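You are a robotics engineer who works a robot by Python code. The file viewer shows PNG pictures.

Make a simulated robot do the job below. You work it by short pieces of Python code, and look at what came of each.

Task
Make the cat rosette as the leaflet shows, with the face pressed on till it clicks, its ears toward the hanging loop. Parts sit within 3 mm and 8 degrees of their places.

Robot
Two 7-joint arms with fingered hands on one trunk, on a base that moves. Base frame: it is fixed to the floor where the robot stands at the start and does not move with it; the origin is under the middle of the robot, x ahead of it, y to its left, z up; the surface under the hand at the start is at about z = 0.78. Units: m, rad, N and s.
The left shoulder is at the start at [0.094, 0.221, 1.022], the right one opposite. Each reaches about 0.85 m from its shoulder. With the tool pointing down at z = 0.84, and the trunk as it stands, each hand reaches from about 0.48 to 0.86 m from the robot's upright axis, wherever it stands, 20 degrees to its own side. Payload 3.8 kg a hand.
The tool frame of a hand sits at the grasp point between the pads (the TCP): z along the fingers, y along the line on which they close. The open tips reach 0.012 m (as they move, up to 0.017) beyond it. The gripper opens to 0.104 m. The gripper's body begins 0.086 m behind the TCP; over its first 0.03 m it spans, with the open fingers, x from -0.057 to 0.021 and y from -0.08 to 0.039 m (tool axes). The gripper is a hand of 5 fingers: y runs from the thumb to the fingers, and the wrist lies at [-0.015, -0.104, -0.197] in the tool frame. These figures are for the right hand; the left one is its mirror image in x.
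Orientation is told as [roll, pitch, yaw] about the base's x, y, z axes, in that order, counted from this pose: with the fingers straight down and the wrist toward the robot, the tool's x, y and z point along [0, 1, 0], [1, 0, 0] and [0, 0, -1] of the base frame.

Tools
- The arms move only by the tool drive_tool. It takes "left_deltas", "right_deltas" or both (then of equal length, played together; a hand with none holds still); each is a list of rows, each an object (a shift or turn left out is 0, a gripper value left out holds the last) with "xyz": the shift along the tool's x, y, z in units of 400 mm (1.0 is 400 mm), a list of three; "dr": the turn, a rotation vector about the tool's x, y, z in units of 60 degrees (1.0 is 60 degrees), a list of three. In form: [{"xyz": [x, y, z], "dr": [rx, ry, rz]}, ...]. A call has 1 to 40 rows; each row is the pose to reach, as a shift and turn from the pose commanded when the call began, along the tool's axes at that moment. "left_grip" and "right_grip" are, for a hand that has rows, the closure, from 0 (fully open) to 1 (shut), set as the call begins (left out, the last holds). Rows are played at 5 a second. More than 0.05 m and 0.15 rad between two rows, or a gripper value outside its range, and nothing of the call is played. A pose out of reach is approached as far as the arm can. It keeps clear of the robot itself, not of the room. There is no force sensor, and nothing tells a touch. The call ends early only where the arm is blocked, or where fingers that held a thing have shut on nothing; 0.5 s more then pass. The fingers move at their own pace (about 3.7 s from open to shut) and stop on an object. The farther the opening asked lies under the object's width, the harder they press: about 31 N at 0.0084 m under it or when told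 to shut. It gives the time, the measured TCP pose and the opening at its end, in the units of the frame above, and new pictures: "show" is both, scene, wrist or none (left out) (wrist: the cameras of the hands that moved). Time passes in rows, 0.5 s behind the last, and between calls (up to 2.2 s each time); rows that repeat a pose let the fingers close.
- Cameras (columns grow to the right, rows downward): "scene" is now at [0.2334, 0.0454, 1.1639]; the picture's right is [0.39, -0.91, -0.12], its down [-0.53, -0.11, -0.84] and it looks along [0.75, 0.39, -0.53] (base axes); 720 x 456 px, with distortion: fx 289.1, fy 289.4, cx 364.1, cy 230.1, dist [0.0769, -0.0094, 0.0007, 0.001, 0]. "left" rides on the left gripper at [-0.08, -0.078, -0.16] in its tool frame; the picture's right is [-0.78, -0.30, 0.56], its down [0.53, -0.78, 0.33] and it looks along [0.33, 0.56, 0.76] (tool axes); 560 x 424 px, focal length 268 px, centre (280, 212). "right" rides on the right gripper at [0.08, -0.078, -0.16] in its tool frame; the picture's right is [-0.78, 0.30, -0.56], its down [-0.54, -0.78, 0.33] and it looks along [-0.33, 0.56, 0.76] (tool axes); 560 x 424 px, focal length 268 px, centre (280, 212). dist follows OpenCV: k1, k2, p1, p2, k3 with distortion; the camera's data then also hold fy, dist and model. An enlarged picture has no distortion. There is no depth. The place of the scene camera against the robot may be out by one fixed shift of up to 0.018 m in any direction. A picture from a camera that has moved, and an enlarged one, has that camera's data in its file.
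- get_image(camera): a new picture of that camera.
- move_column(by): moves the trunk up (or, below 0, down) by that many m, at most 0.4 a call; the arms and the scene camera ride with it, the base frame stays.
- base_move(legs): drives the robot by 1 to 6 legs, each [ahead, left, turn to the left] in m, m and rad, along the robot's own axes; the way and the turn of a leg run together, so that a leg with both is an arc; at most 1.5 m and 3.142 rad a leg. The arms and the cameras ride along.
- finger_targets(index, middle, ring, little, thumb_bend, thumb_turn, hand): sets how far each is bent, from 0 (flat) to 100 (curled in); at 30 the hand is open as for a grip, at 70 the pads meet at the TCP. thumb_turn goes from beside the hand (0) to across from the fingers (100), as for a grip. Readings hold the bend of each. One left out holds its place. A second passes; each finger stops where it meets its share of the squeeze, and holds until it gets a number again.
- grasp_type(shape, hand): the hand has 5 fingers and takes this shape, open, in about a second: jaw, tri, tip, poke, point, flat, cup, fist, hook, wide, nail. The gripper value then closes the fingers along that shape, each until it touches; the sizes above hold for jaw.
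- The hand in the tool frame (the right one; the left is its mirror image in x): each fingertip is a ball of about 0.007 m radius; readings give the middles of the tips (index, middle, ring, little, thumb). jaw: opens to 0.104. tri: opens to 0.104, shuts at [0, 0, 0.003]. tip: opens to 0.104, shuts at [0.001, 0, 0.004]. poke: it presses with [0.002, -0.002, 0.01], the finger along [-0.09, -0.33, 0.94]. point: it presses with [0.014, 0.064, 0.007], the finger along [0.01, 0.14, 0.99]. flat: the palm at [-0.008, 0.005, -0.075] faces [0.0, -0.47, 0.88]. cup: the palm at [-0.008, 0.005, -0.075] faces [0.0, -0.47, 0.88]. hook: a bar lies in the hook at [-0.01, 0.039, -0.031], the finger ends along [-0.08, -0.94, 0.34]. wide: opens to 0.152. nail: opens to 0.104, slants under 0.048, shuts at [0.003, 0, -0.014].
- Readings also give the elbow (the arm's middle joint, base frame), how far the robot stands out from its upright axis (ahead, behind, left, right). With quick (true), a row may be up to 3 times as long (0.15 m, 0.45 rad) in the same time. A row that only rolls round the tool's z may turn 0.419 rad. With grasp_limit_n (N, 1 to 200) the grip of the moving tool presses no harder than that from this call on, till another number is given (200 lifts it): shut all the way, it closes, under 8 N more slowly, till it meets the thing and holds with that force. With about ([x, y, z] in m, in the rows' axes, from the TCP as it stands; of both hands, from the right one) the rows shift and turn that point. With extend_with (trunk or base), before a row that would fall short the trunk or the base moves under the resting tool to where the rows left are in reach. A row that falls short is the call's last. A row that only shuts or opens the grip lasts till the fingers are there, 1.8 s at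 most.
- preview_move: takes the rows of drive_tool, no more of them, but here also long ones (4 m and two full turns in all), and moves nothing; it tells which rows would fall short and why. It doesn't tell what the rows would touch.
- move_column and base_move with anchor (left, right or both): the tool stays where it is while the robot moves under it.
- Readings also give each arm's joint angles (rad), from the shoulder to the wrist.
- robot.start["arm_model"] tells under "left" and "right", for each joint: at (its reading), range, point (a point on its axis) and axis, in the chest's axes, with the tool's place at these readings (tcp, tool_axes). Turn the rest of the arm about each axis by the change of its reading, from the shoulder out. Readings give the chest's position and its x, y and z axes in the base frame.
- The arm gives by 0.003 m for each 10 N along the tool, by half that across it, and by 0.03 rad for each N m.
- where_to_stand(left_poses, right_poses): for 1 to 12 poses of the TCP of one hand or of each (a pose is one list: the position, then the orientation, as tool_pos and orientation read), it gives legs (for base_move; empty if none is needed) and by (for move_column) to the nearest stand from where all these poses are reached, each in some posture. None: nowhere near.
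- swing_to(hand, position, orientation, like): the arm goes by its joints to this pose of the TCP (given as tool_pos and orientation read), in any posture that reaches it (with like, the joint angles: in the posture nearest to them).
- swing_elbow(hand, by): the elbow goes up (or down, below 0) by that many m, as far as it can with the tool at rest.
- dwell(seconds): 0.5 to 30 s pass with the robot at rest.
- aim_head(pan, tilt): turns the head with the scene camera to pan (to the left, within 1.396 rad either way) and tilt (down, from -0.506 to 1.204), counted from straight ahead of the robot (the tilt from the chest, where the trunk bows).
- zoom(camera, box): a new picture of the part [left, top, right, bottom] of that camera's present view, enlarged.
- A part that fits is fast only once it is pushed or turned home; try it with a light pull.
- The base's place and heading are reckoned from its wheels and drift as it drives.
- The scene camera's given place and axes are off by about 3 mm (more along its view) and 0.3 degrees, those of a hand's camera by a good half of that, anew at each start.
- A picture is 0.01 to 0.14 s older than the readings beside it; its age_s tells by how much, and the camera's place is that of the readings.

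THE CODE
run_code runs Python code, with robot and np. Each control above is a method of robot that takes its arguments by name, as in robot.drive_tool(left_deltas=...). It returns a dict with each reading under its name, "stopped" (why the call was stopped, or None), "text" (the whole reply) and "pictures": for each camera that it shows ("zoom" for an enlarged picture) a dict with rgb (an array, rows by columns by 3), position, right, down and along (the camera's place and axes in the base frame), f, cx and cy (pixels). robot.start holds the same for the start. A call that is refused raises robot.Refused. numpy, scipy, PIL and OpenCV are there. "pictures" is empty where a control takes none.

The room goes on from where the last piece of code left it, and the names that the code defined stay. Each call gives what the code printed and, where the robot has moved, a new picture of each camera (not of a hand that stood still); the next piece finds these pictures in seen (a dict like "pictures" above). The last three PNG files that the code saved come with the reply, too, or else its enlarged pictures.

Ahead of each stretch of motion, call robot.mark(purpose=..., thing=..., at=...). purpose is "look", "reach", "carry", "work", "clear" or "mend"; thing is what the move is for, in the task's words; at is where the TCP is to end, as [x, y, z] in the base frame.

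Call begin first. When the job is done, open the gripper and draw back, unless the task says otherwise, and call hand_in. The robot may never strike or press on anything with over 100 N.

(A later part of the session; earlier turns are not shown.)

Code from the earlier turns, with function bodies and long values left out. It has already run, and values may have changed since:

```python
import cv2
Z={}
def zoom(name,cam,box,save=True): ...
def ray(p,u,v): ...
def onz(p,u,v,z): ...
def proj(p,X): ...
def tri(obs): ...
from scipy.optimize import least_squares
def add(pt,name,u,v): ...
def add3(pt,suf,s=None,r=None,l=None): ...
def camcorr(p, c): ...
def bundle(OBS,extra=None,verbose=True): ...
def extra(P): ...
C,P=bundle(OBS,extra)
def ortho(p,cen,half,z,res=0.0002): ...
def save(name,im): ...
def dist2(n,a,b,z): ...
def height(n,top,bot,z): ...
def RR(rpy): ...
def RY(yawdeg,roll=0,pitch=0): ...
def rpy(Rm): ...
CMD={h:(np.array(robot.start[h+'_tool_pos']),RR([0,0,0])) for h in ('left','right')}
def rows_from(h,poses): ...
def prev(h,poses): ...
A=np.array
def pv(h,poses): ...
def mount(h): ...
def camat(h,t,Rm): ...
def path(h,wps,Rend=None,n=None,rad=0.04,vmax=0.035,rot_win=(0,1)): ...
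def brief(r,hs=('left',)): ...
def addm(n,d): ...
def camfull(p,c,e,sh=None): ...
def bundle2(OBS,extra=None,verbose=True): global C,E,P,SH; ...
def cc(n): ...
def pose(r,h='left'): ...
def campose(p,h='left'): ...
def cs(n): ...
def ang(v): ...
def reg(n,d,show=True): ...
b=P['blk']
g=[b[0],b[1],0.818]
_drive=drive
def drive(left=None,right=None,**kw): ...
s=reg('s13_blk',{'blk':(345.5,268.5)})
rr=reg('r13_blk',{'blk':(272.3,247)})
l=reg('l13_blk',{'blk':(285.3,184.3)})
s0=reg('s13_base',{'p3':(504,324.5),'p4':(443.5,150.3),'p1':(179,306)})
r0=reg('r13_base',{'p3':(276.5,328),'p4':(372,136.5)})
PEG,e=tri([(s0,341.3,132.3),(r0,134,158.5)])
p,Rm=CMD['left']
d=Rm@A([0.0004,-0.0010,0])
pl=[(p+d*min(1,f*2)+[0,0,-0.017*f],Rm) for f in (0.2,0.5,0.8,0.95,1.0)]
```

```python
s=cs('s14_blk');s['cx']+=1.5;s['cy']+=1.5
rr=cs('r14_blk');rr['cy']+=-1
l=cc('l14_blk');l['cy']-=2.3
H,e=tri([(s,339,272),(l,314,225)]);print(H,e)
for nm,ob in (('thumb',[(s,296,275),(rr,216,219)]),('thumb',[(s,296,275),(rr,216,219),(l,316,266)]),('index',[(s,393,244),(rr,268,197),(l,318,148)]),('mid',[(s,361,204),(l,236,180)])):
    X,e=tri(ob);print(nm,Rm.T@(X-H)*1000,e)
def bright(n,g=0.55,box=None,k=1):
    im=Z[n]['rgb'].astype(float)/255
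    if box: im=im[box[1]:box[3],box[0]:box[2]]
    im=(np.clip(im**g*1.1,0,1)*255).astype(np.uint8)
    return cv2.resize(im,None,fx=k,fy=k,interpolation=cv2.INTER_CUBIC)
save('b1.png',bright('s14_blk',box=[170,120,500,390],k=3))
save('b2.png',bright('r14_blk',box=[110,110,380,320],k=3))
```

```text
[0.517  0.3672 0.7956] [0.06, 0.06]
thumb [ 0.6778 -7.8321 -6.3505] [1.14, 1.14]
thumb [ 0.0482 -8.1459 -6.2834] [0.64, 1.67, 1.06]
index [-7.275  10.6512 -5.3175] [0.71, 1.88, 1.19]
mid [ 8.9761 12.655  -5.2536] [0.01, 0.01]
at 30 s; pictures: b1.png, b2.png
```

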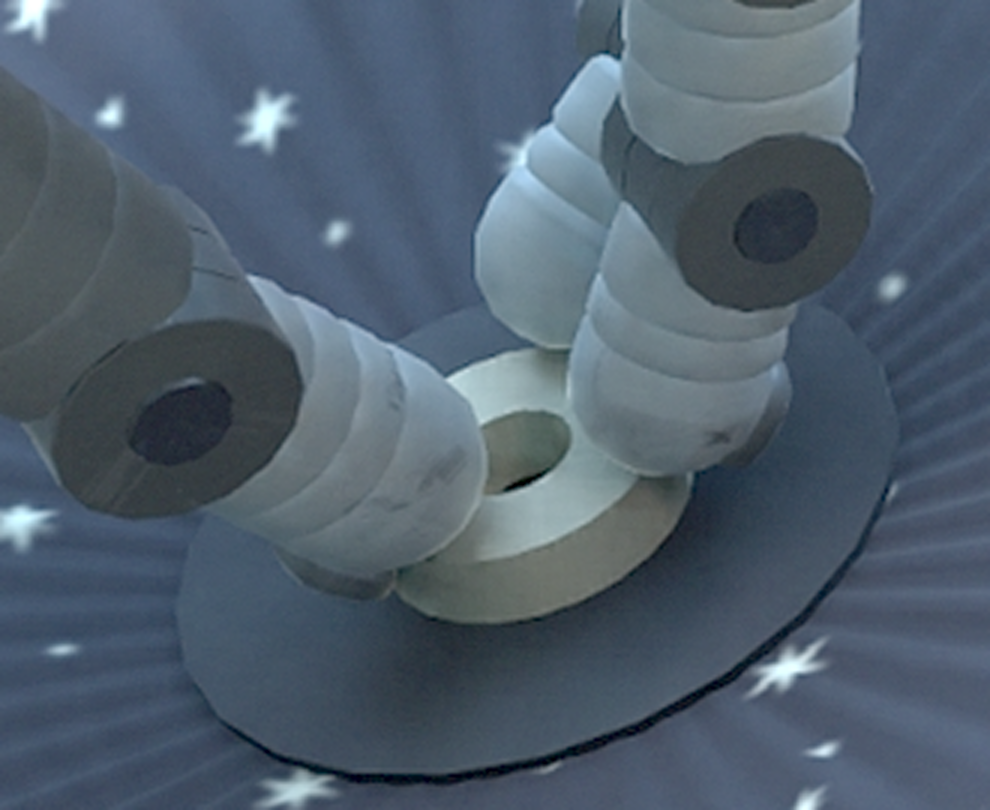

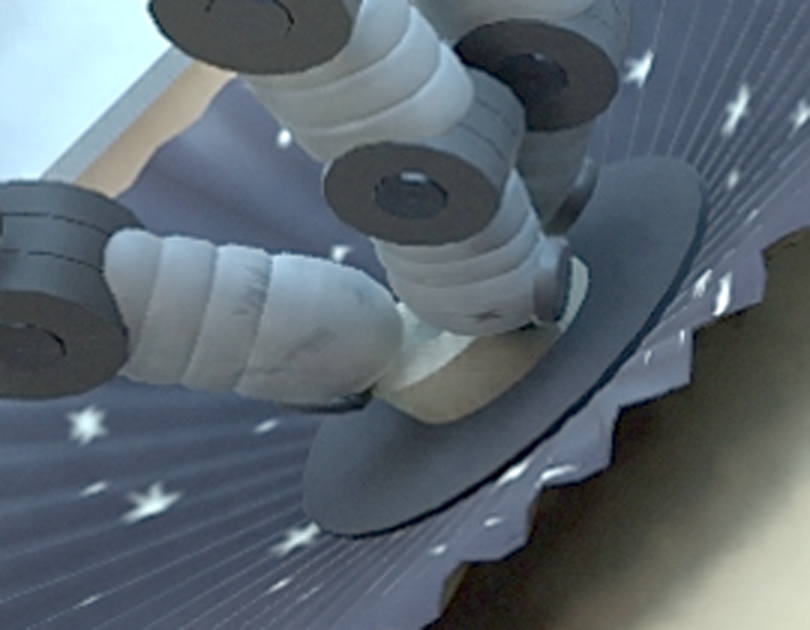

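```python
p,Rm=CMD['left']
g=p+A([-0.0008,0.0005,-0.001])
robot.mark(purpose='mend',thing='black frill',at=list(map(float,g)))
r=drive([(p,Rm),(p,Rm),(g,Rm),(g,Rm)],left_grip=0.76)
zoom('l15_blk','left',[235,215,335,315]);print(campose(Z['l15_blk']))
zoom('r15_blk','right',[2,175,92,245])
zoom('s15_blk','scene',[222,225,297,280])
save('b1.png',bright('s15_blk',box=[170,120,500,390],k=3))
save('b2.png',bright('r15_blk',box=[110,110,380,320],k=3))
save('b3.png',bright('l15_blk',k=2))
```

```text
t 32.3 stopped None chest [0.0562, 0.0001, 1.033] base [-0.0029, 0.0022, 0.003]
left pos [0.5162, 0.3673, 0.8017] cmd [0.5167 0.3677 0.8   ] ori [  0.       0.1719 -24.9237] cmd [  0.   0. -25.] w 0.0265
  bend [60.0, 61.0, 95.0, 96.0, 60.0, 100.0] tips [[-0.0099, 0.0199, 0.0033], [0.0092, 0.0193, 0.0024], [0.0253, -0.0078, -0.0554], [0.037, -0.0087, -0.0616], [-0.001, -0.021, 0.0022]] q [0.726, 1.656, -0.536, 1.976, 1.66, -0.799, -0.099]
!! left joints allow a turn about the tool's z of [2.967, -1.745]
(array([0.5158, 0.3679, 0.8012]), array([  0.066 ,   0.2044, -25.1272]))
at 32 s; pictures: scene, left, b1.png, b2.png, b3.png
```

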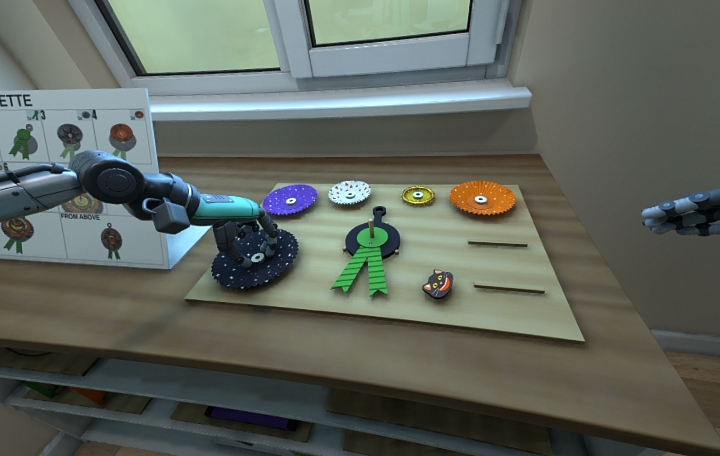

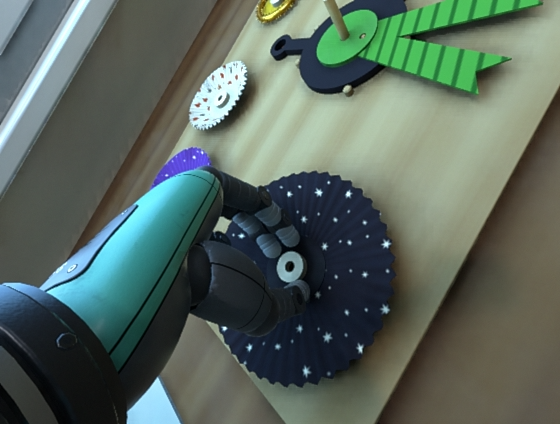

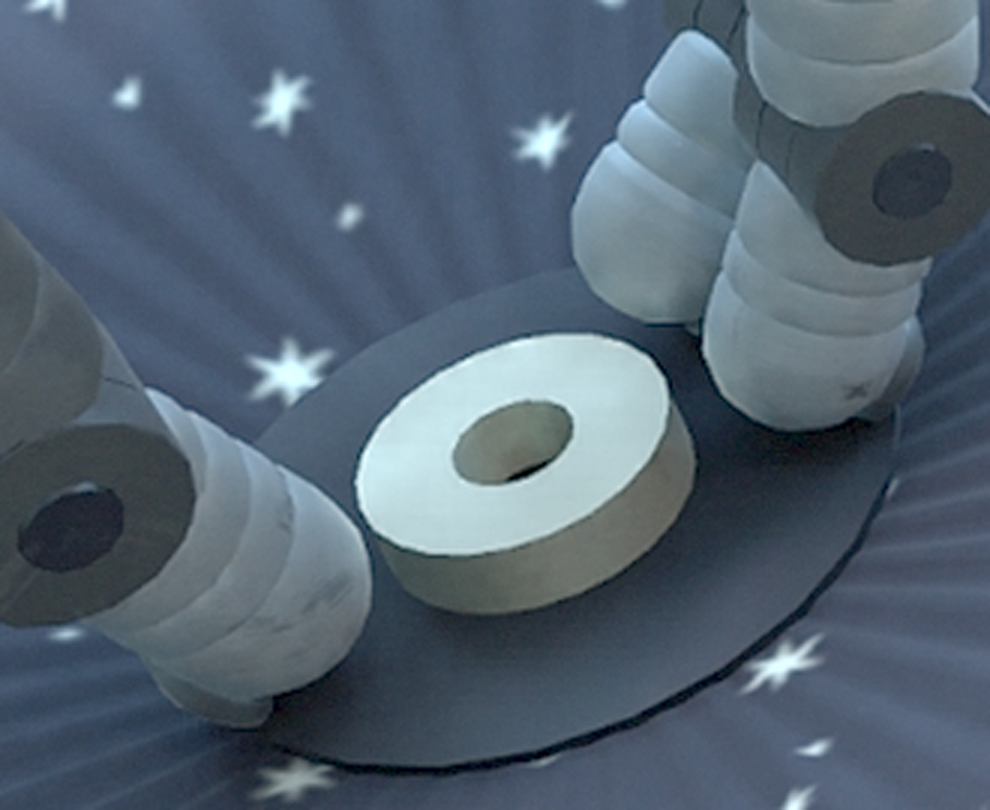

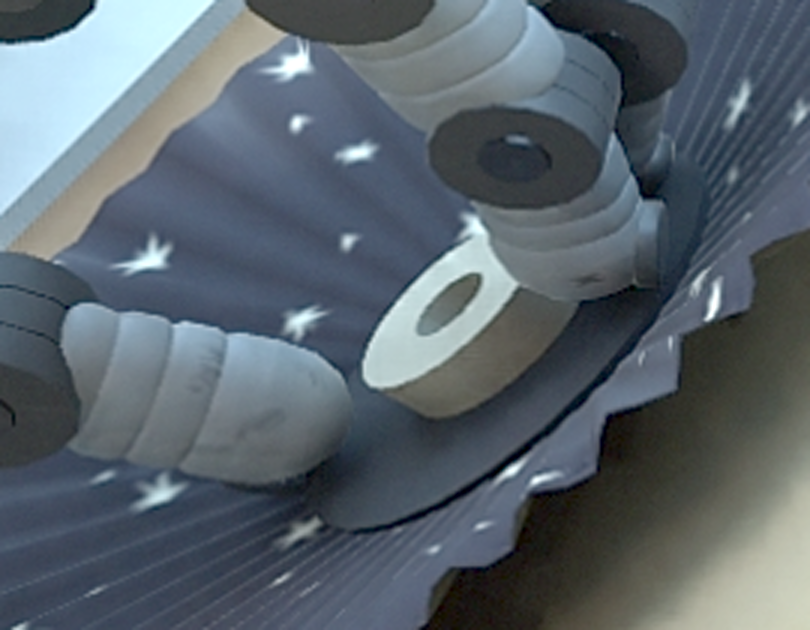

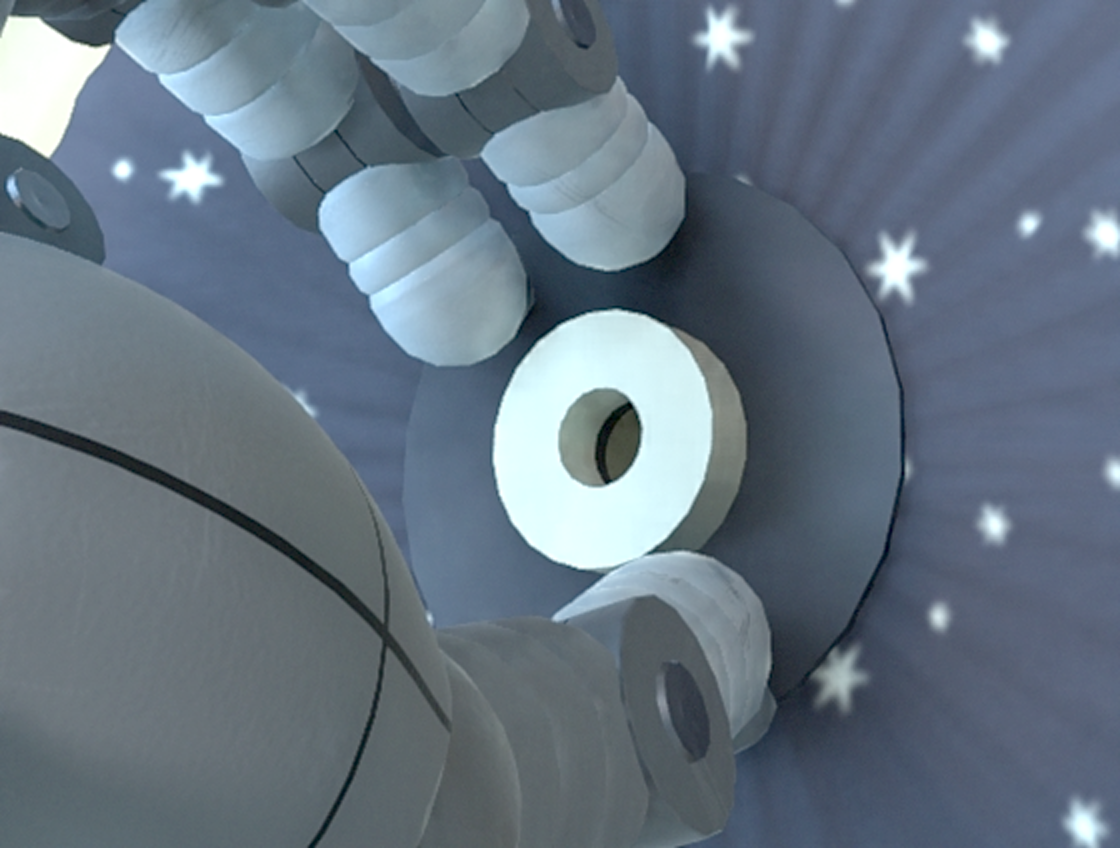

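```python
p,Rm=CMD['left']
g=p+A([0,0,0.0005])
r=drive([(g,Rm)]*4,left_grip=0.855,grasp_limit_n=2)
zoom('l16_blk','left',[235,215,335,315]);print(campose(Z['l16_blk']))
zoom('r16_blk','right',[2,175,92,245])
zoom('s16_blk','scene',[222,225,297,280])
def trio(i,suf,bs=None,br=None,name='b1.png'):
    a=bright(f's{i}_{suf}',0.7,box=bs);b_=bright(f'r{i}_{suf}',0.7,box=br);c=bright(f'l{i}_{suf}',0.7)
    save(name,np.hstack([cv2.resize(x,(int(x.shape[1]*424/x.shape[0]),424),interpolation=cv2.INTER_CUBIC) for x in (a,b_,c)]))
trio(16,'blk',[170,120,500,390],[110,110,380,320])
```

```text
t 33.8 stopped None chest [0.0562, 0.0002, 1.033] base [-0.0029, 0.0022, 0.003]
left pos [0.516, 0.3695, 0.8012] cmd [0.5167 0.3677 0.8005] ori [  0.       0.1719 -24.9237] cmd [  0.   0. -25.] w 0.0188
  bend [63.0, 63.0, 97.0, 98.0, 63.0, 100.0] tips [[-0.0089, 0.016, 0.0041], [0.0087, 0.017, 0.0036], [0.0247, -0.0054, -0.0591], [0.0375, -0.0081, -0.0646], [-0.0006, -0.015, 0.0025]] q [0.728, 1.66, -0.538, 1.976, 1.665, -0.798, -0.105]
!! left joints allow a turn about the tool's z of [2.967, -1.745]
(array([0.5158, 0.3684, 0.8021]), array([  0.1443,   0.1664, -24.9749]))
at 34 s; pictures: scene, left, b1.png
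```

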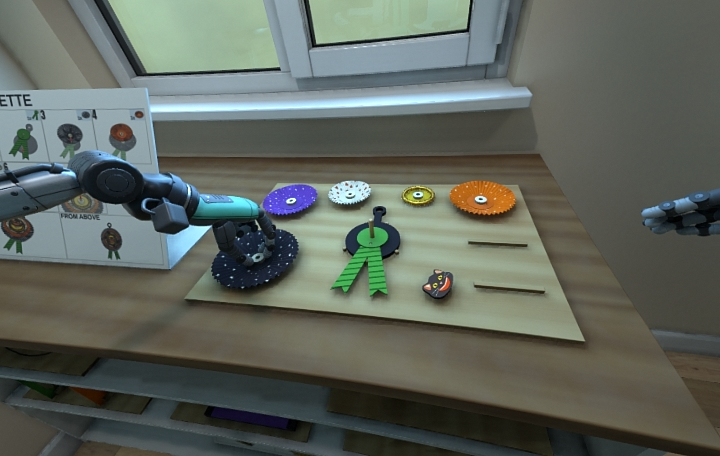

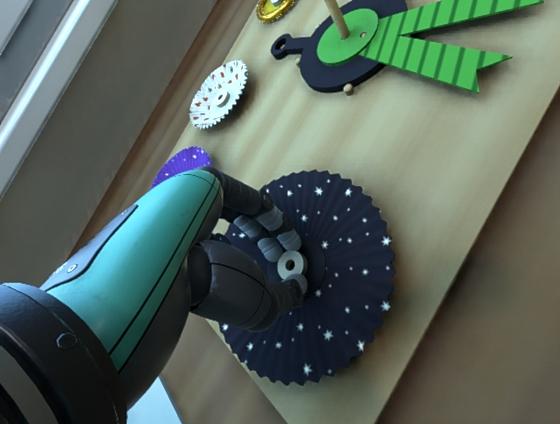

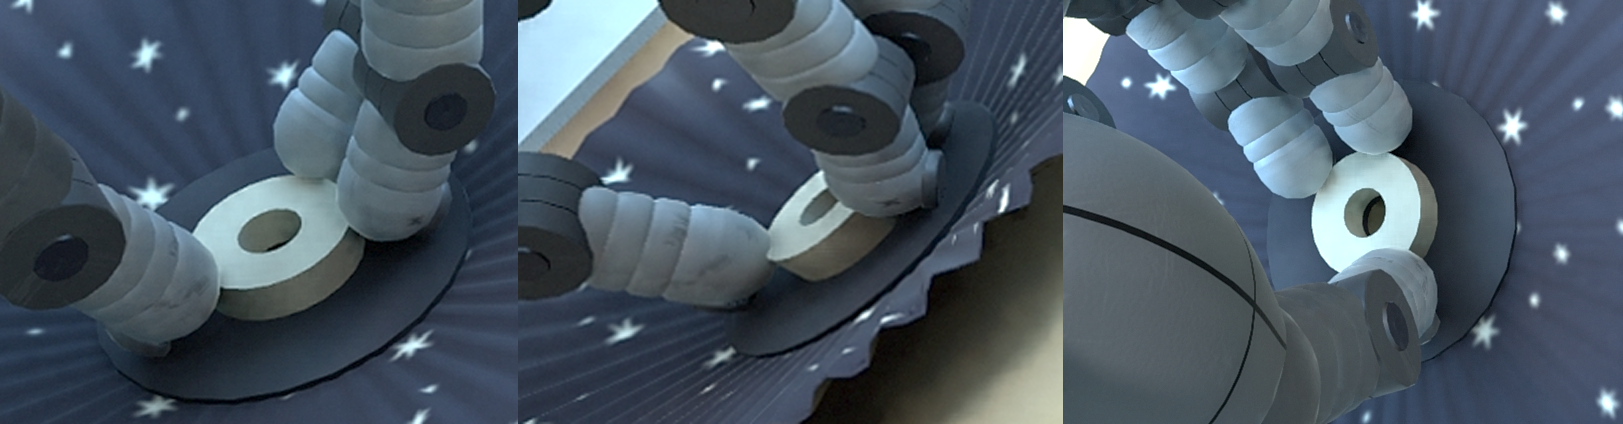

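```python
robot.mark(purpose='carry',thing='black frill',at=[0.609,0.182,0.814])
p,Rm=CMD['left']
r=drive([(p+[0,0,z],Rm) for z in (0.0005,0.002,0.005,0.010,0.016,0.02)])
zoom('l17_blk','left',[235,215,335,315]);print(campose(Z['l17_blk']))
zoom('r17_blk','right',[2,175,92,245])
zoom('s17_blk','scene',[205,215,305,295])
trio(17,'blk')
```

```text
t 35.4 stopped None chest [0.0562, 0.0002, 1.033] base [-0.0029, 0.0022, 0.003]
left pos [0.5145, 0.366, 0.8212] cmd [0.5167 0.3677 0.8205] ori [  0.       0.1719 -24.9237] cmd [  0.   0. -25.] w 0.0178
  bend [64.0, 64.0, 95.0, 96.0, 63.0, 100.0] tips [[-0.0088, 0.0151, 0.0039], [0.0088, 0.0151, 0.0039], [0.0251, -0.0073, -0.0561], [0.0351, -0.0083, -0.0623], [-0.0004, -0.0158, 0.0026]] q [0.75, 1.67, -0.508, 1.984, 1.688, -0.843, -0.096]
!! left joints allow a turn about the tool's z of [2.967, -1.571]
(array([0.515 , 0.3668, 0.8206]), array([  0.1191,   0.1534, -25.0575]))
at 35 s; pictures: scene, left, b1.png
```

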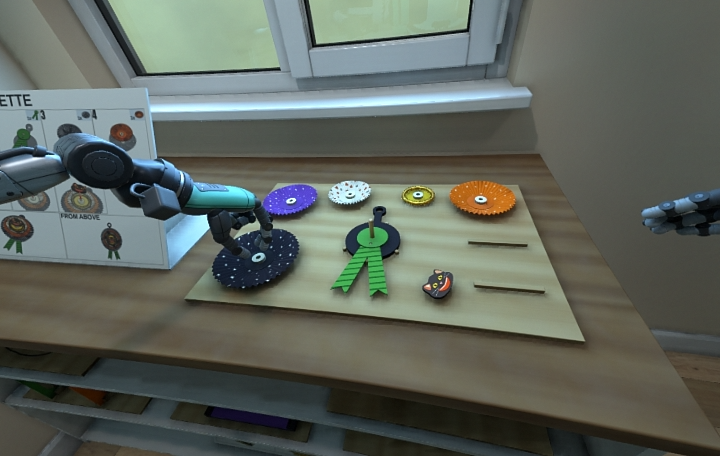

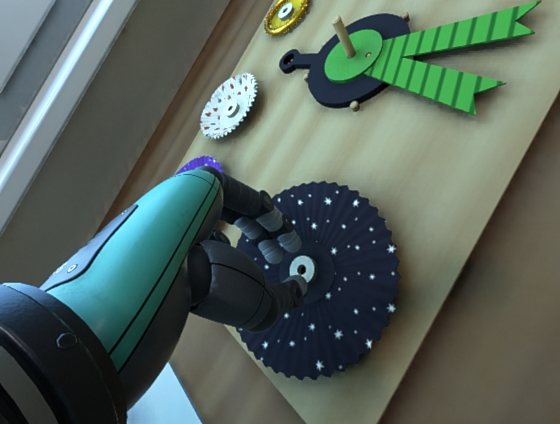

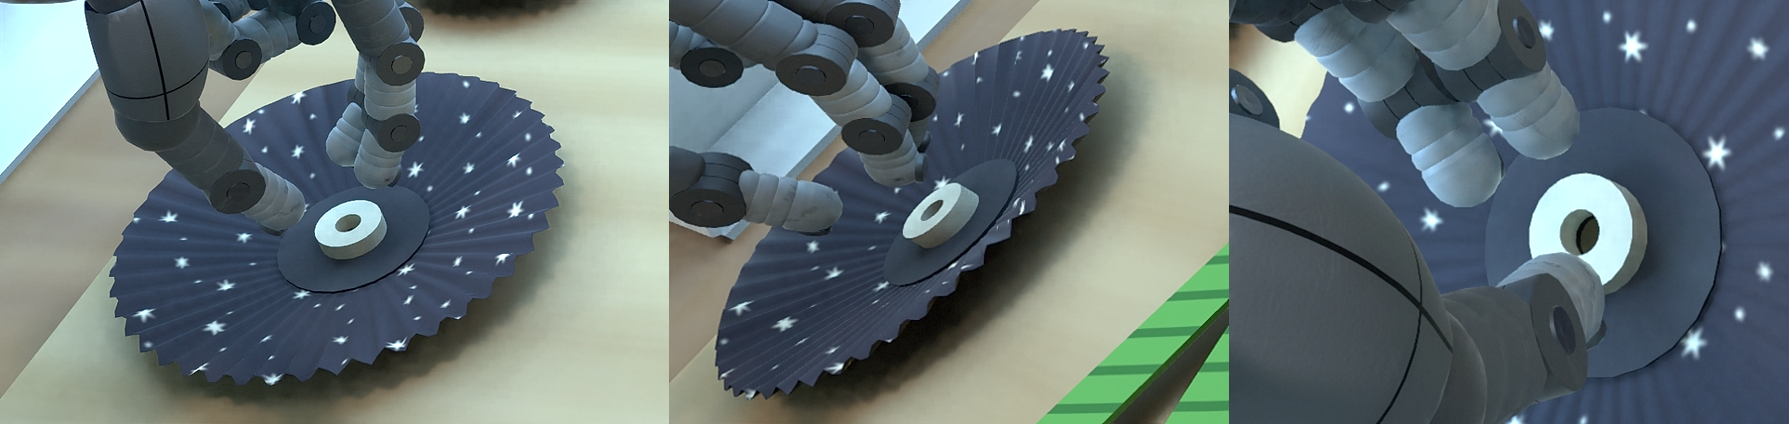

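```python
robot.mark(purpose='mend',thing='black frill',at=[0.5167,0.3677,0.79])
r=robot.grasp_type(shape='nail',hand='left');brief(r)
p,Rm=CMD['left']
r=drive([(p,Rm)],left_grip=0.69,grasp_limit_n=10)
zoom('l18_blk','left',[225,195,345,315]);print(campose(Z['l18_blk']))
zoom('r18_blk','right',[0,170,90,240])
zoom('s18_blk','scene',[205,205,305,285])
trio(18,'blk')
```

```text
t 36.3 stopped None chest [0.0563, 0.0002, 1.033] base [-0.0029, 0.0022, 0.003]
left pos [0.5148, 0.3661, 0.8213] cmd [0.5167 0.3677 0.8205] ori [  0.       0.1719 -24.9237] cmd [  0.   0. -25.] w 0.0939
  bend [33.0, 91.0, 95.0, 96.0, 32.0, 97.0] tips [[-0.0012, 0.0553, 0.0041], [0.0095, -0.0047, -0.0436], [0.0251, -0.0073, -0.0561], [0.0351, -0.0083, -0.0623], [-0.0009, -0.0566, 0.0021]] q [0.75, 1.67, -0.506, 1.983, 1.688, -0.843, -0.096]
t 38.3 stopped None chest [0.0563, 0.0002, 1.033] base [-0.0029, 0.0022, 0.003]
left pos [0.5148, 0.3661, 0.8212] cmd [0.5167 0.3677 0.8205] ori [  0.       0.1719 -24.9237] cmd [  0.   0. -25.] w 0.0311
  bend [71.0, 93.0, 96.0, 96.0, 50.0, 100.0] tips [[-0.0018, 0.0206, -0.014], [0.0091, -0.0034, -0.0477], [0.0251, -0.0073, -0.0561], [0.0351, -0.0083, -0.0623], [-0.0007, -0.0229, -0.0162]] q [0.75, 1.67, -0.506, 1.983, 1.688, -0.843, -0.096]
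!! left joints allow a turn about the tool's z of [2.967, -1.571]
(array([0.5152, 0.367 , 0.8206]), array([  0.1163,   0.1436, -25.0618]))
at 38 s; pictures: scene, left, b1.png
```

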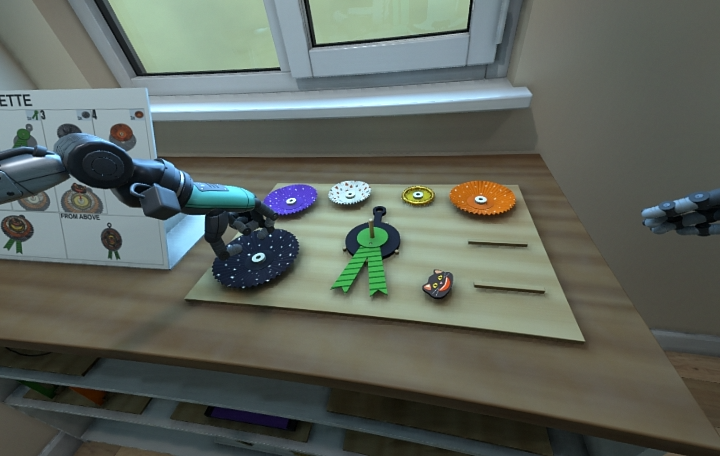

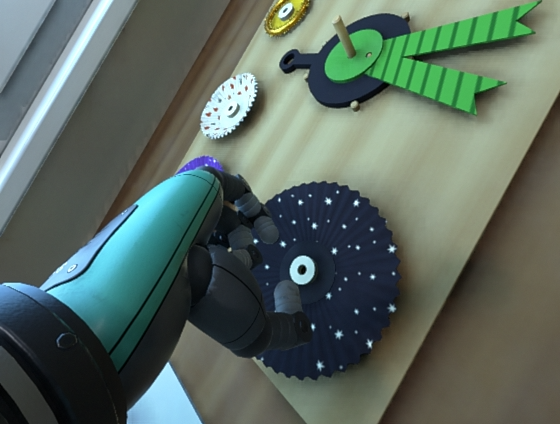

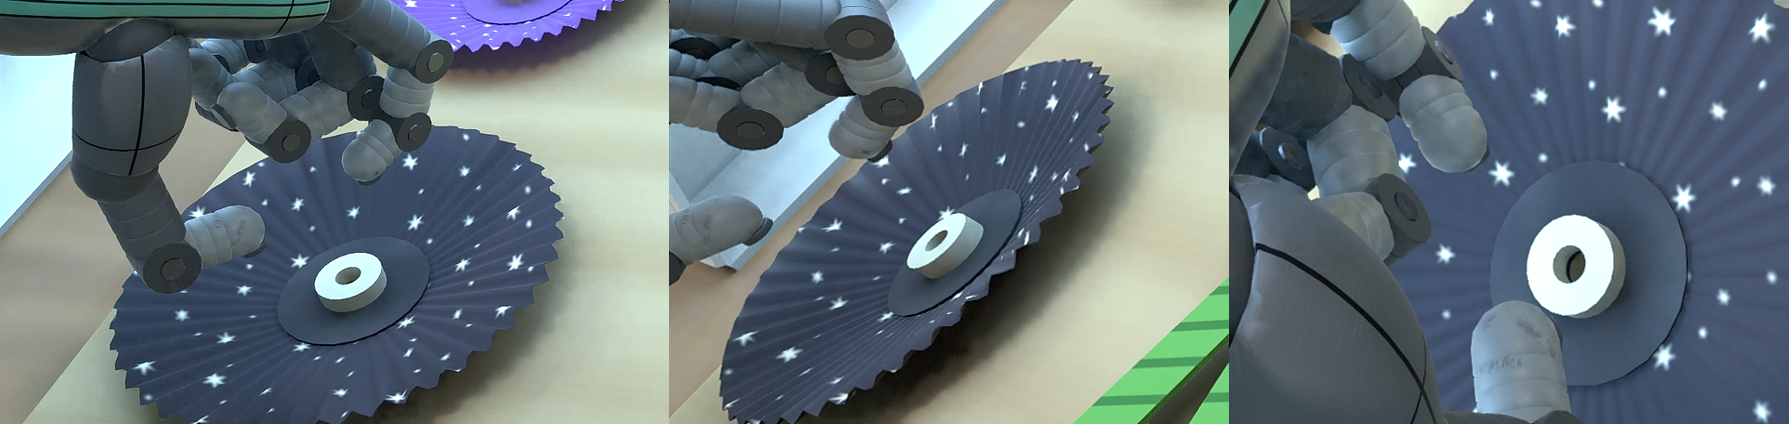

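```python
zoom('s18_f','scene',[208,210,283,262])
zoom('r18_f','right',[0,170,70,223])
zoom('l18_f','left',[215,200,345,355])
save('b1.png',bright('s18_f',0.55,k=1.5));save('b2.png',bright('r18_f',0.55,k=2));save('b3.png',bright('l18_f',0.55,k=2))
```

```text
at 38 s; pictures: b1.png, b2.png, b3.png
```

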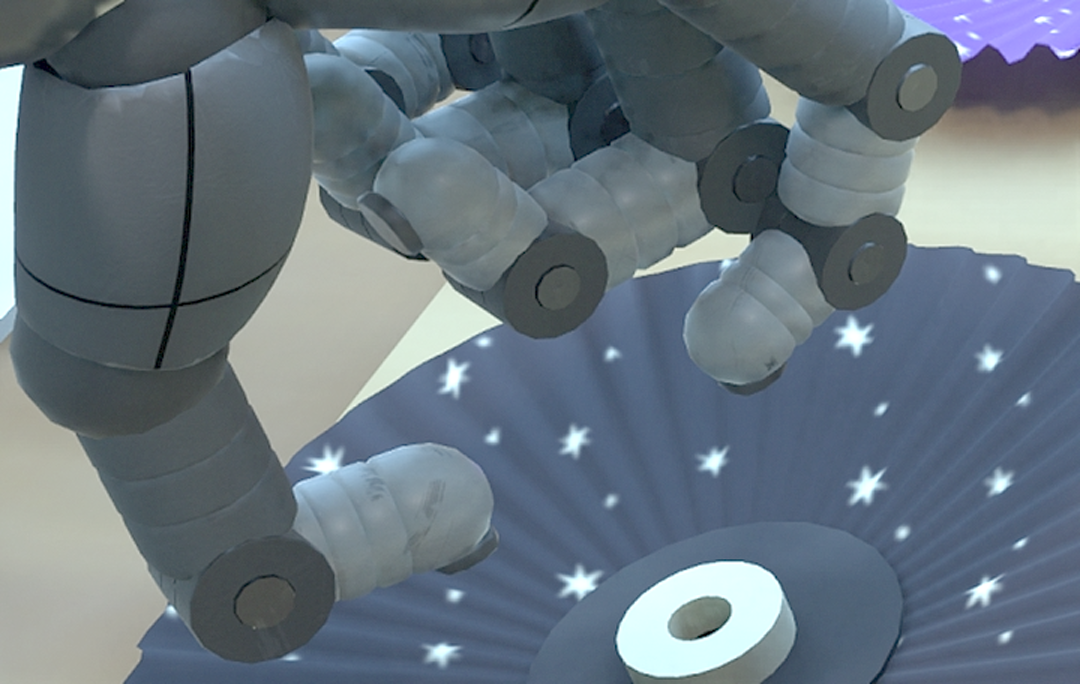

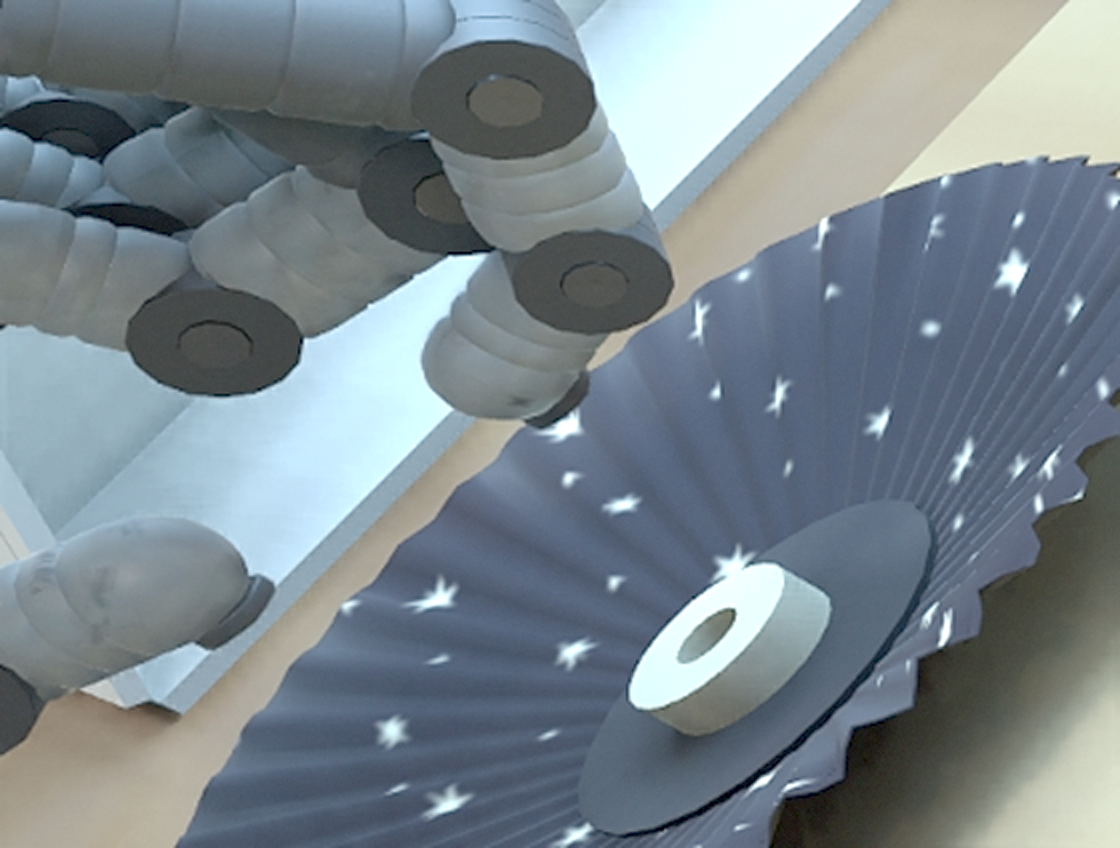

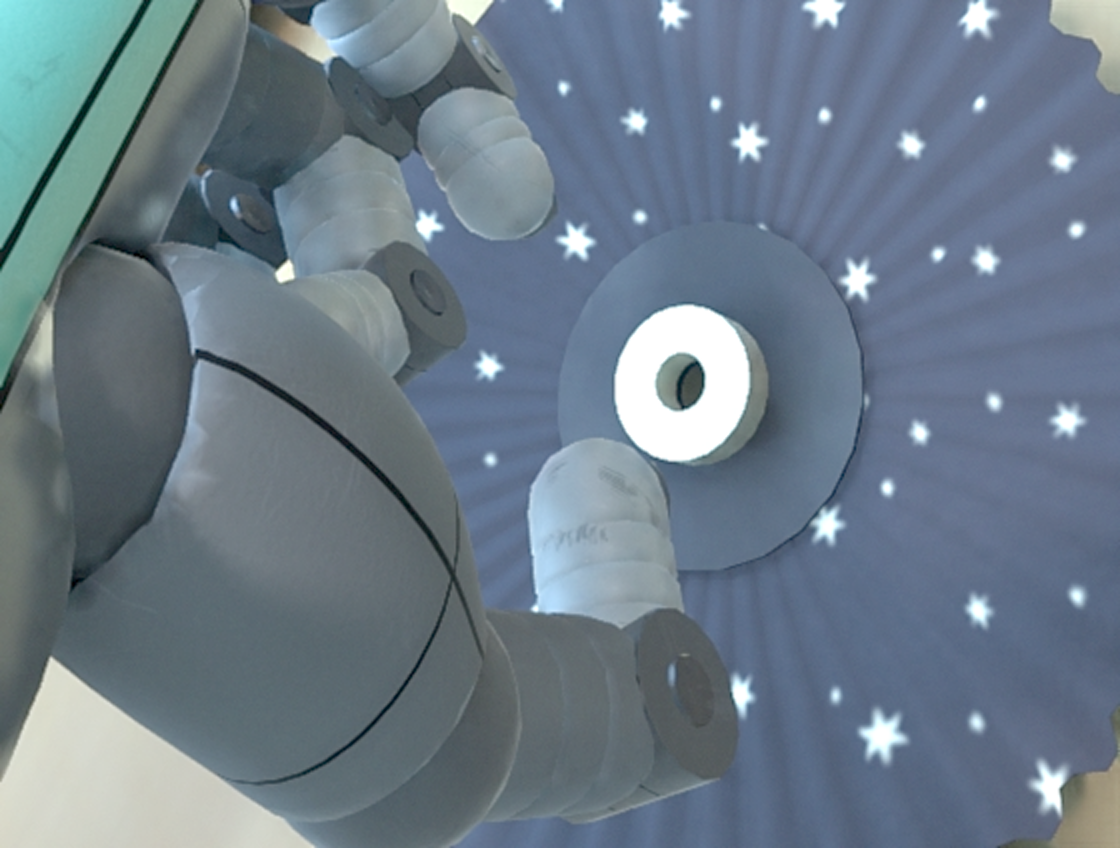

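```python
s=cs('s18_f');s['cx']+=1.5;s['cy']+=1.5
l=cc('l18_f');l['cy']-=2.0
H,e=tri([(s,699.5/1.5,618.5/1.5),(l,681/2,381/2)]);print(H,e)
P['blk']=H
s=reg('s18_f',{'blk':(699.5/1.5,618.5/1.5)});rr=reg('r18_f',{'blk':(707/2,636/2)});l=reg('l18_f',{'blk':(681/2,381/2)})
Rm=CMD['left'][1]
def T3(nm,a=None,b=None,c=None):
    ob=[]
    if a: ob.append((s,a[0]/1.5,a[1]/1.5))
    if b: ob.append((rr,b[0]/2,b[1]/2))
    if c: ob.append((l,c[0]/2,c[1]/2))
    X,e=tri(ob);v=Rm.T@(X-H)*1000;print(nm,v.round(1),'r',np.hypot(v[0],v[1]).round(1),e);return v
T3('th nail front',(497,538),(266,580));T3('th nail rear',(442,573),(205,648));T3('th knuckle',(264,602),None,(687,688));T3('th ball',(432,505),(180,580),(597,505))
T3('ix dip',(866,263),(594,284),(485,52));T3('ix pip',(917,88),(505,100));T3('ix ball',(738,332),(484,358),(498,184));T3('ix nail front',(730,388),(532,424));T3('mid dip',(558,287),(215,343),(427,291))
T3('star a',(866,486),None,(857,279));T3('star b',(712,461),(622,504),(748,143));T3('star c',(579,582),(735,562),None);T3('star d',(852,336),(878,422),(824,10));T3('star e',(985,592),None,(910,146))
print('tcp',Rm.T@(CMD['left'][0]-H)*1000)
# rim of each frill: overlay circles
def ring(c,r,z,n=72):
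    a=np.linspace(0,2*np.pi,n,endpoint=False);return np.stack([c[0]+r*np.cos(a),c[1]+r*np.sin(a),np.full(n,z)],1)
def fitring(n,c,uvs):
    q=cc(n)
    def f(x): return [np.linalg.norm(onz(q,u,v,x[1])[:2]-c[:2])-x[0] for u,v in uvs]
    o=least_squares(f,[0.05,c[2]],x_scale=0.001);return (o.x[0]*1000).round(1),((o.x[1]-c[2])*1000).round(1),(o.fun*1000).round(1)
print('blk rim',fitring('s_blk',b,[(592,182),(579,230),(391,386),(246,410),(117,353),(95,281),(518,66)]))
print('blk disc',fitring('s_blk',b,[(442,220),(275,262),(335,302),(385,181)]))
print('org rim',fitring('s_org',P['org'],[(59,206),(622,267),(360,372),(161,316),(573,337),(91,140),(608,203)]))
print('org disc',fitring('s_org',P['org'],[(209,240),(440,268),(340,319),(300,196)]))
print('wht rim',fitring('s_wht',P['wht'],[(127,247),(600,209),(368,351),(185,323),(546,293),(579,158),(173,165)]))
print('wht disc',fitring('s_wht',P['wht'],[(247,278),(488,256),(370,333),(365,200)]))
```

```text
[0.5195 0.3675 0.7948] [0.27, 0.27]
s18_f res [[2.3, 0.4]]
r18_f res [[-3.3, -8.0]]
l18_f res [[0.5, -1.2]]
th nail front [ -4.2 -19.4 -34.1] r 19.8 [1.59, 1.59]
th nail rear [ -6.4 -28.  -34. ] r 28.7 [0.15, 0.15]
th knuckle [ -8.6 -47.8 -45.5] r 48.5 [0.2, 0.2]
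th ball [ -2.2 -24.4 -40.2] r 24.5 [0.17, 0.1, 0.15]
ix dip [ -9.8  35.7 -43.8] r 37.0 [0.27, 0.1, 0.35]
ix pip [-11.9  49.3 -65. ] r 50.8 [0.17, 0.17]
ix ball [ -4.4  18.4 -41.6] r 18.9 [0.79, 0.4, 0.41]
ix nail front [ -4.2  14.5 -33.3] r 15.1 [0.17, 0.17]
mid dip [  0.6   1.3 -57.5] r 1.4 [0.26, 0.13, 0.14]
star a [-37.5   2.3 -29.7] r 37.6 [13.33, 13.33]
star b [-23.1  12.4 -28.9] r 26.3 [11.44, 8.23, 9.62]
star c [28.9 -4.7  6.4] r 29.3 [0.2, 0.2]
star d [-30.8  34.2 -26.5] r 46.0 [20.51, 15.27, 19.5]
star e [-47.3  14.3 -13.9] r 49.4 [7.03, 7.03]
tcp [ -0.9724  -2.579  -25.7312]
blk rim (np.float64(74.4), np.float64(6.4), array([-0. ,  0.2,  0.3, -0.1, -0.7, -0.2,  0.4]))
blk disc (np.float64(25.3), np.float64(-6.2), array([ 0.3, -0.1, -0.2, -0.1]))
org rim (np.float64(61.1), np.float64(5.6), array([ 0. , -0.3,  0.2,  0. ,  0.1, -1.6,  1.6]))
org disc (np.float64(25.6), np.float64(-6.2), array([-0.4, -0. ,  0.2,  0.2]))
wht rim (np.float64(49.1), np.float64(5.8), array([ 0.2,  0.1, -0.4,  0.2,  0.2, -0.2, -0.1]))
wht disc (np.float64(25.4), np.float64(-6.0), array([-0., -0.,  0.,  0.]))
at 38 s; pictures: none, as the robot has not moved
```

```python
p,Rm=CMD['left']
d=Rm@A([0.0036,0.0028,0])
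g=A([p[0]+d[0],p[1]+d[1],0.7815])
robot.mark(purpose='reach',thing='black frill',at=list(map(float,g)))
r=drive(path('left',[g+[0,0,0.018],g],n=7))
zoom('l19_blk','left',[215,200,335,320]);print(campose(Z['l19_blk']))
zoom('r19_blk','right',[2,175,92,245])
zoom('s19_blk','scene',[222,225,297,280])
trio(19,'blk')
```

```text
t 40.5 stopped None chest [0.0561, 0.0001, 1.0331] base [-0.0029, 0.0022, 0.003]
left pos [0.5207, 0.3701, 0.7832] cmd [0.5208 0.3698 0.7815] ori [  0.       0.1719 -24.9237] cmd [  0.   0. -25.] w 0.0323
  bend [70.0, 93.0, 95.0, 96.0, 50.0, 100.0] tips [[-0.0018, 0.0233, -0.014], [0.0084, -0.003, -0.0475], [0.0247, -0.0066, -0.0552], [0.0351, -0.0083, -0.0623], [-0.0017, -0.0239, -0.0152]] q [0.705, 1.613, -0.543, 1.946, 1.62, -0.789, -0.108]
!! left joints allow a turn about the tool's z of [2.967, -2.967]
(array([0.5209, 0.3692, 0.7847]), array([  0.1964,   0.3342, -25.0803]))
at 40 s; pictures: scene, left, b1.png
```

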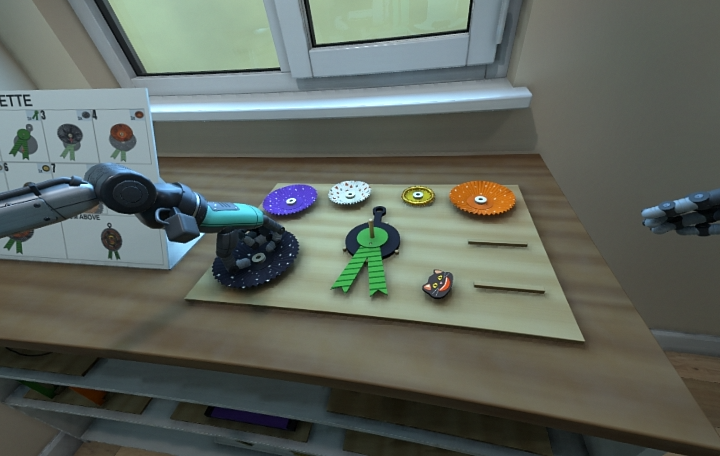

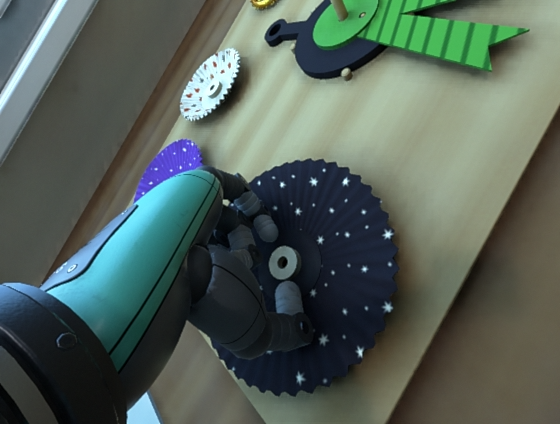

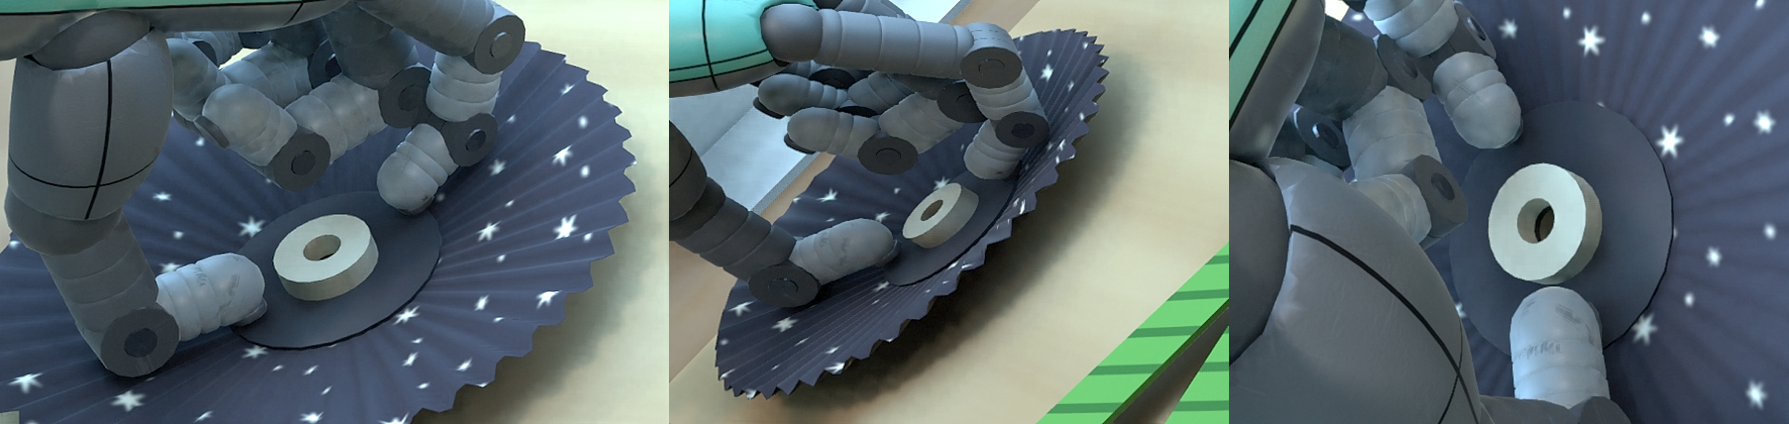

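```python
r=drive([CMD['left']],left_grip=1.0,grasp_limit_n=4)
zoom('l20_blk','left',[215,200,335,320]);print(campose(Z['l20_blk']))
zoom('r20_blk','right',[2,175,92,245])
zoom('s20_blk','scene',[222,225,297,280])
trio(20,'blk',[100,100,560,420],[60,80,400,340])
```

```text
t 42.0 stopped None chest [0.056, 0.0001, 1.033] base [-0.0029, 0.0022, 0.003]
left pos [0.5213, 0.3703, 0.7842] cmd [0.5208 0.3698 0.7815] ori [  0.       0.1719 -24.9237] cmd [  0.   0. -25.] w 0.0158
  bend [73.0, 96.0, 97.0, 99.0, 50.0, 100.0] tips [[-0.003, 0.0147, -0.0142], [0.0091, -0.0039, -0.0514], [0.0244, -0.0067, -0.0595], [0.0361, -0.0074, -0.0651], [-0.0039, -0.0173, -0.0148]] q [0.703, 1.613, -0.545, 1.948, 1.621, -0.785, -0.108]
!! left joints allow a turn about the tool's z of [2.967, -2.967]
(array([0.5215, 0.368 , 0.784 ]), array([  0.1372,   0.0931, -25.0254]))
at 42 s; pictures: scene, left, b1.png
```

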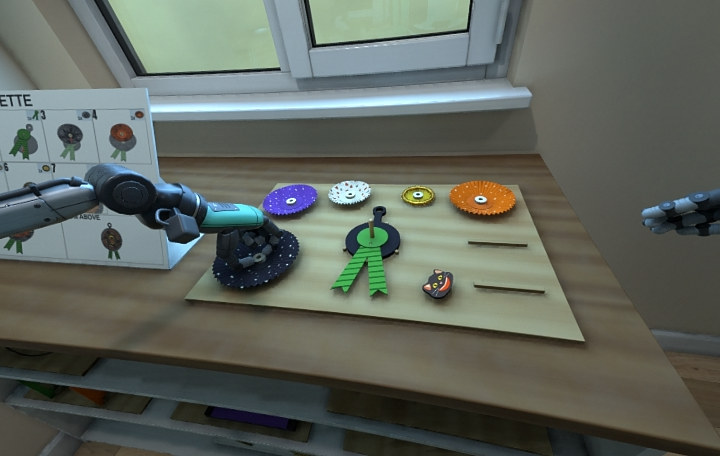

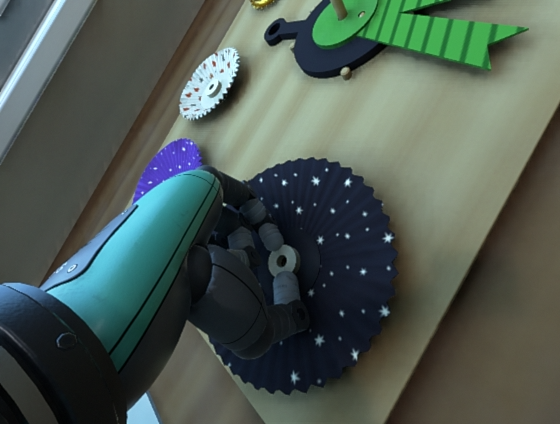

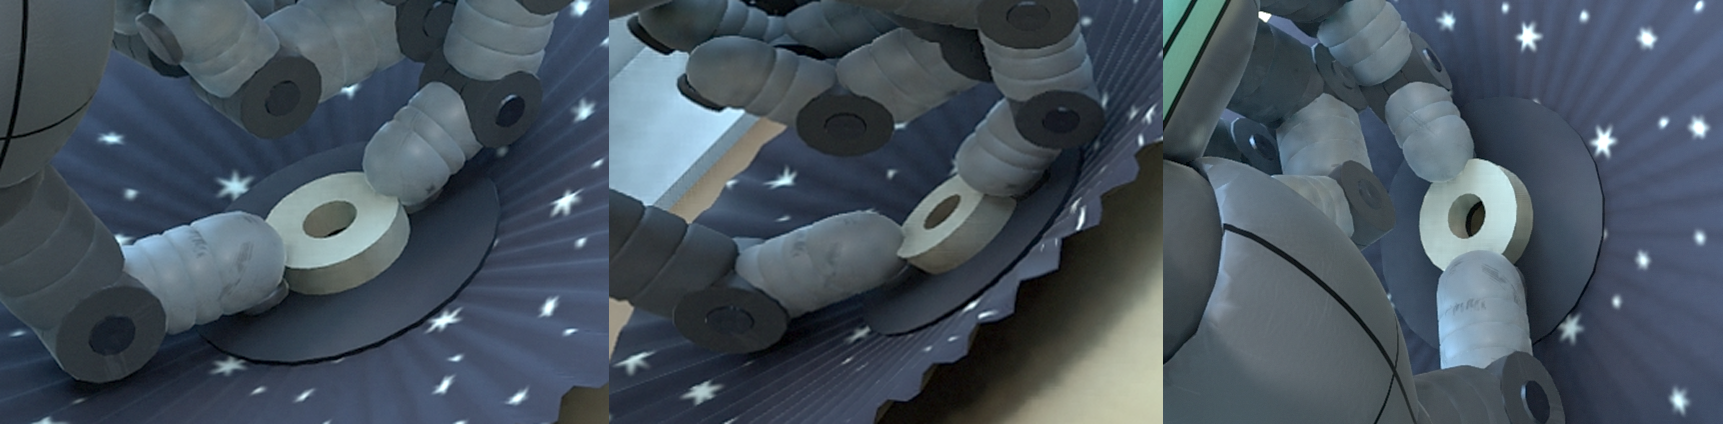

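```python
robot.mark(purpose='carry',thing='black frill',at=[0.611,0.185,0.80])
p,Rm=CMD['left']
r=drive([(p+[0,0,z],Rm) for z in (0.002,0.006,0.012,0.019,0.025)])
zoom('l21_blk','left',[215,200,335,320]);print(campose(Z['l21_blk']))
zoom('r21_blk','right',[0,170,92,245])
zoom('s21_blk','scene',[195,210,305,290])
trio(21,'blk')
```

```text
t 43.5 stopped None chest [0.0563, 0.0002, 1.033] base [-0.0029, 0.0022, 0.003]
left pos [0.5205, 0.3694, 0.8074] cmd [0.5208 0.3698 0.8065] ori [  0.       0.0573 -24.9237] cmd [  0.   0. -25.] w 0.0161
  bend [73.0, 98.0, 100.0, 100.0, 50.0, 100.0] tips [[-0.003, 0.0147, -0.0142], [0.0089, -0.0038, -0.0544], [0.0248, -0.0063, -0.062], [0.0353, -0.0055, -0.068], [-0.0039, -0.0173, -0.0148]] q [0.731, 1.634, -0.511, 1.957, 1.658, -0.834, -0.108]
!! left joints allow a turn about the tool's z of [2.967, -1.745]
(array([0.5212, 0.3701, 0.8061]), array([  0.0512,   0.1784, -24.9915]))
at 43 s; pictures: scene, left, b1.png
```

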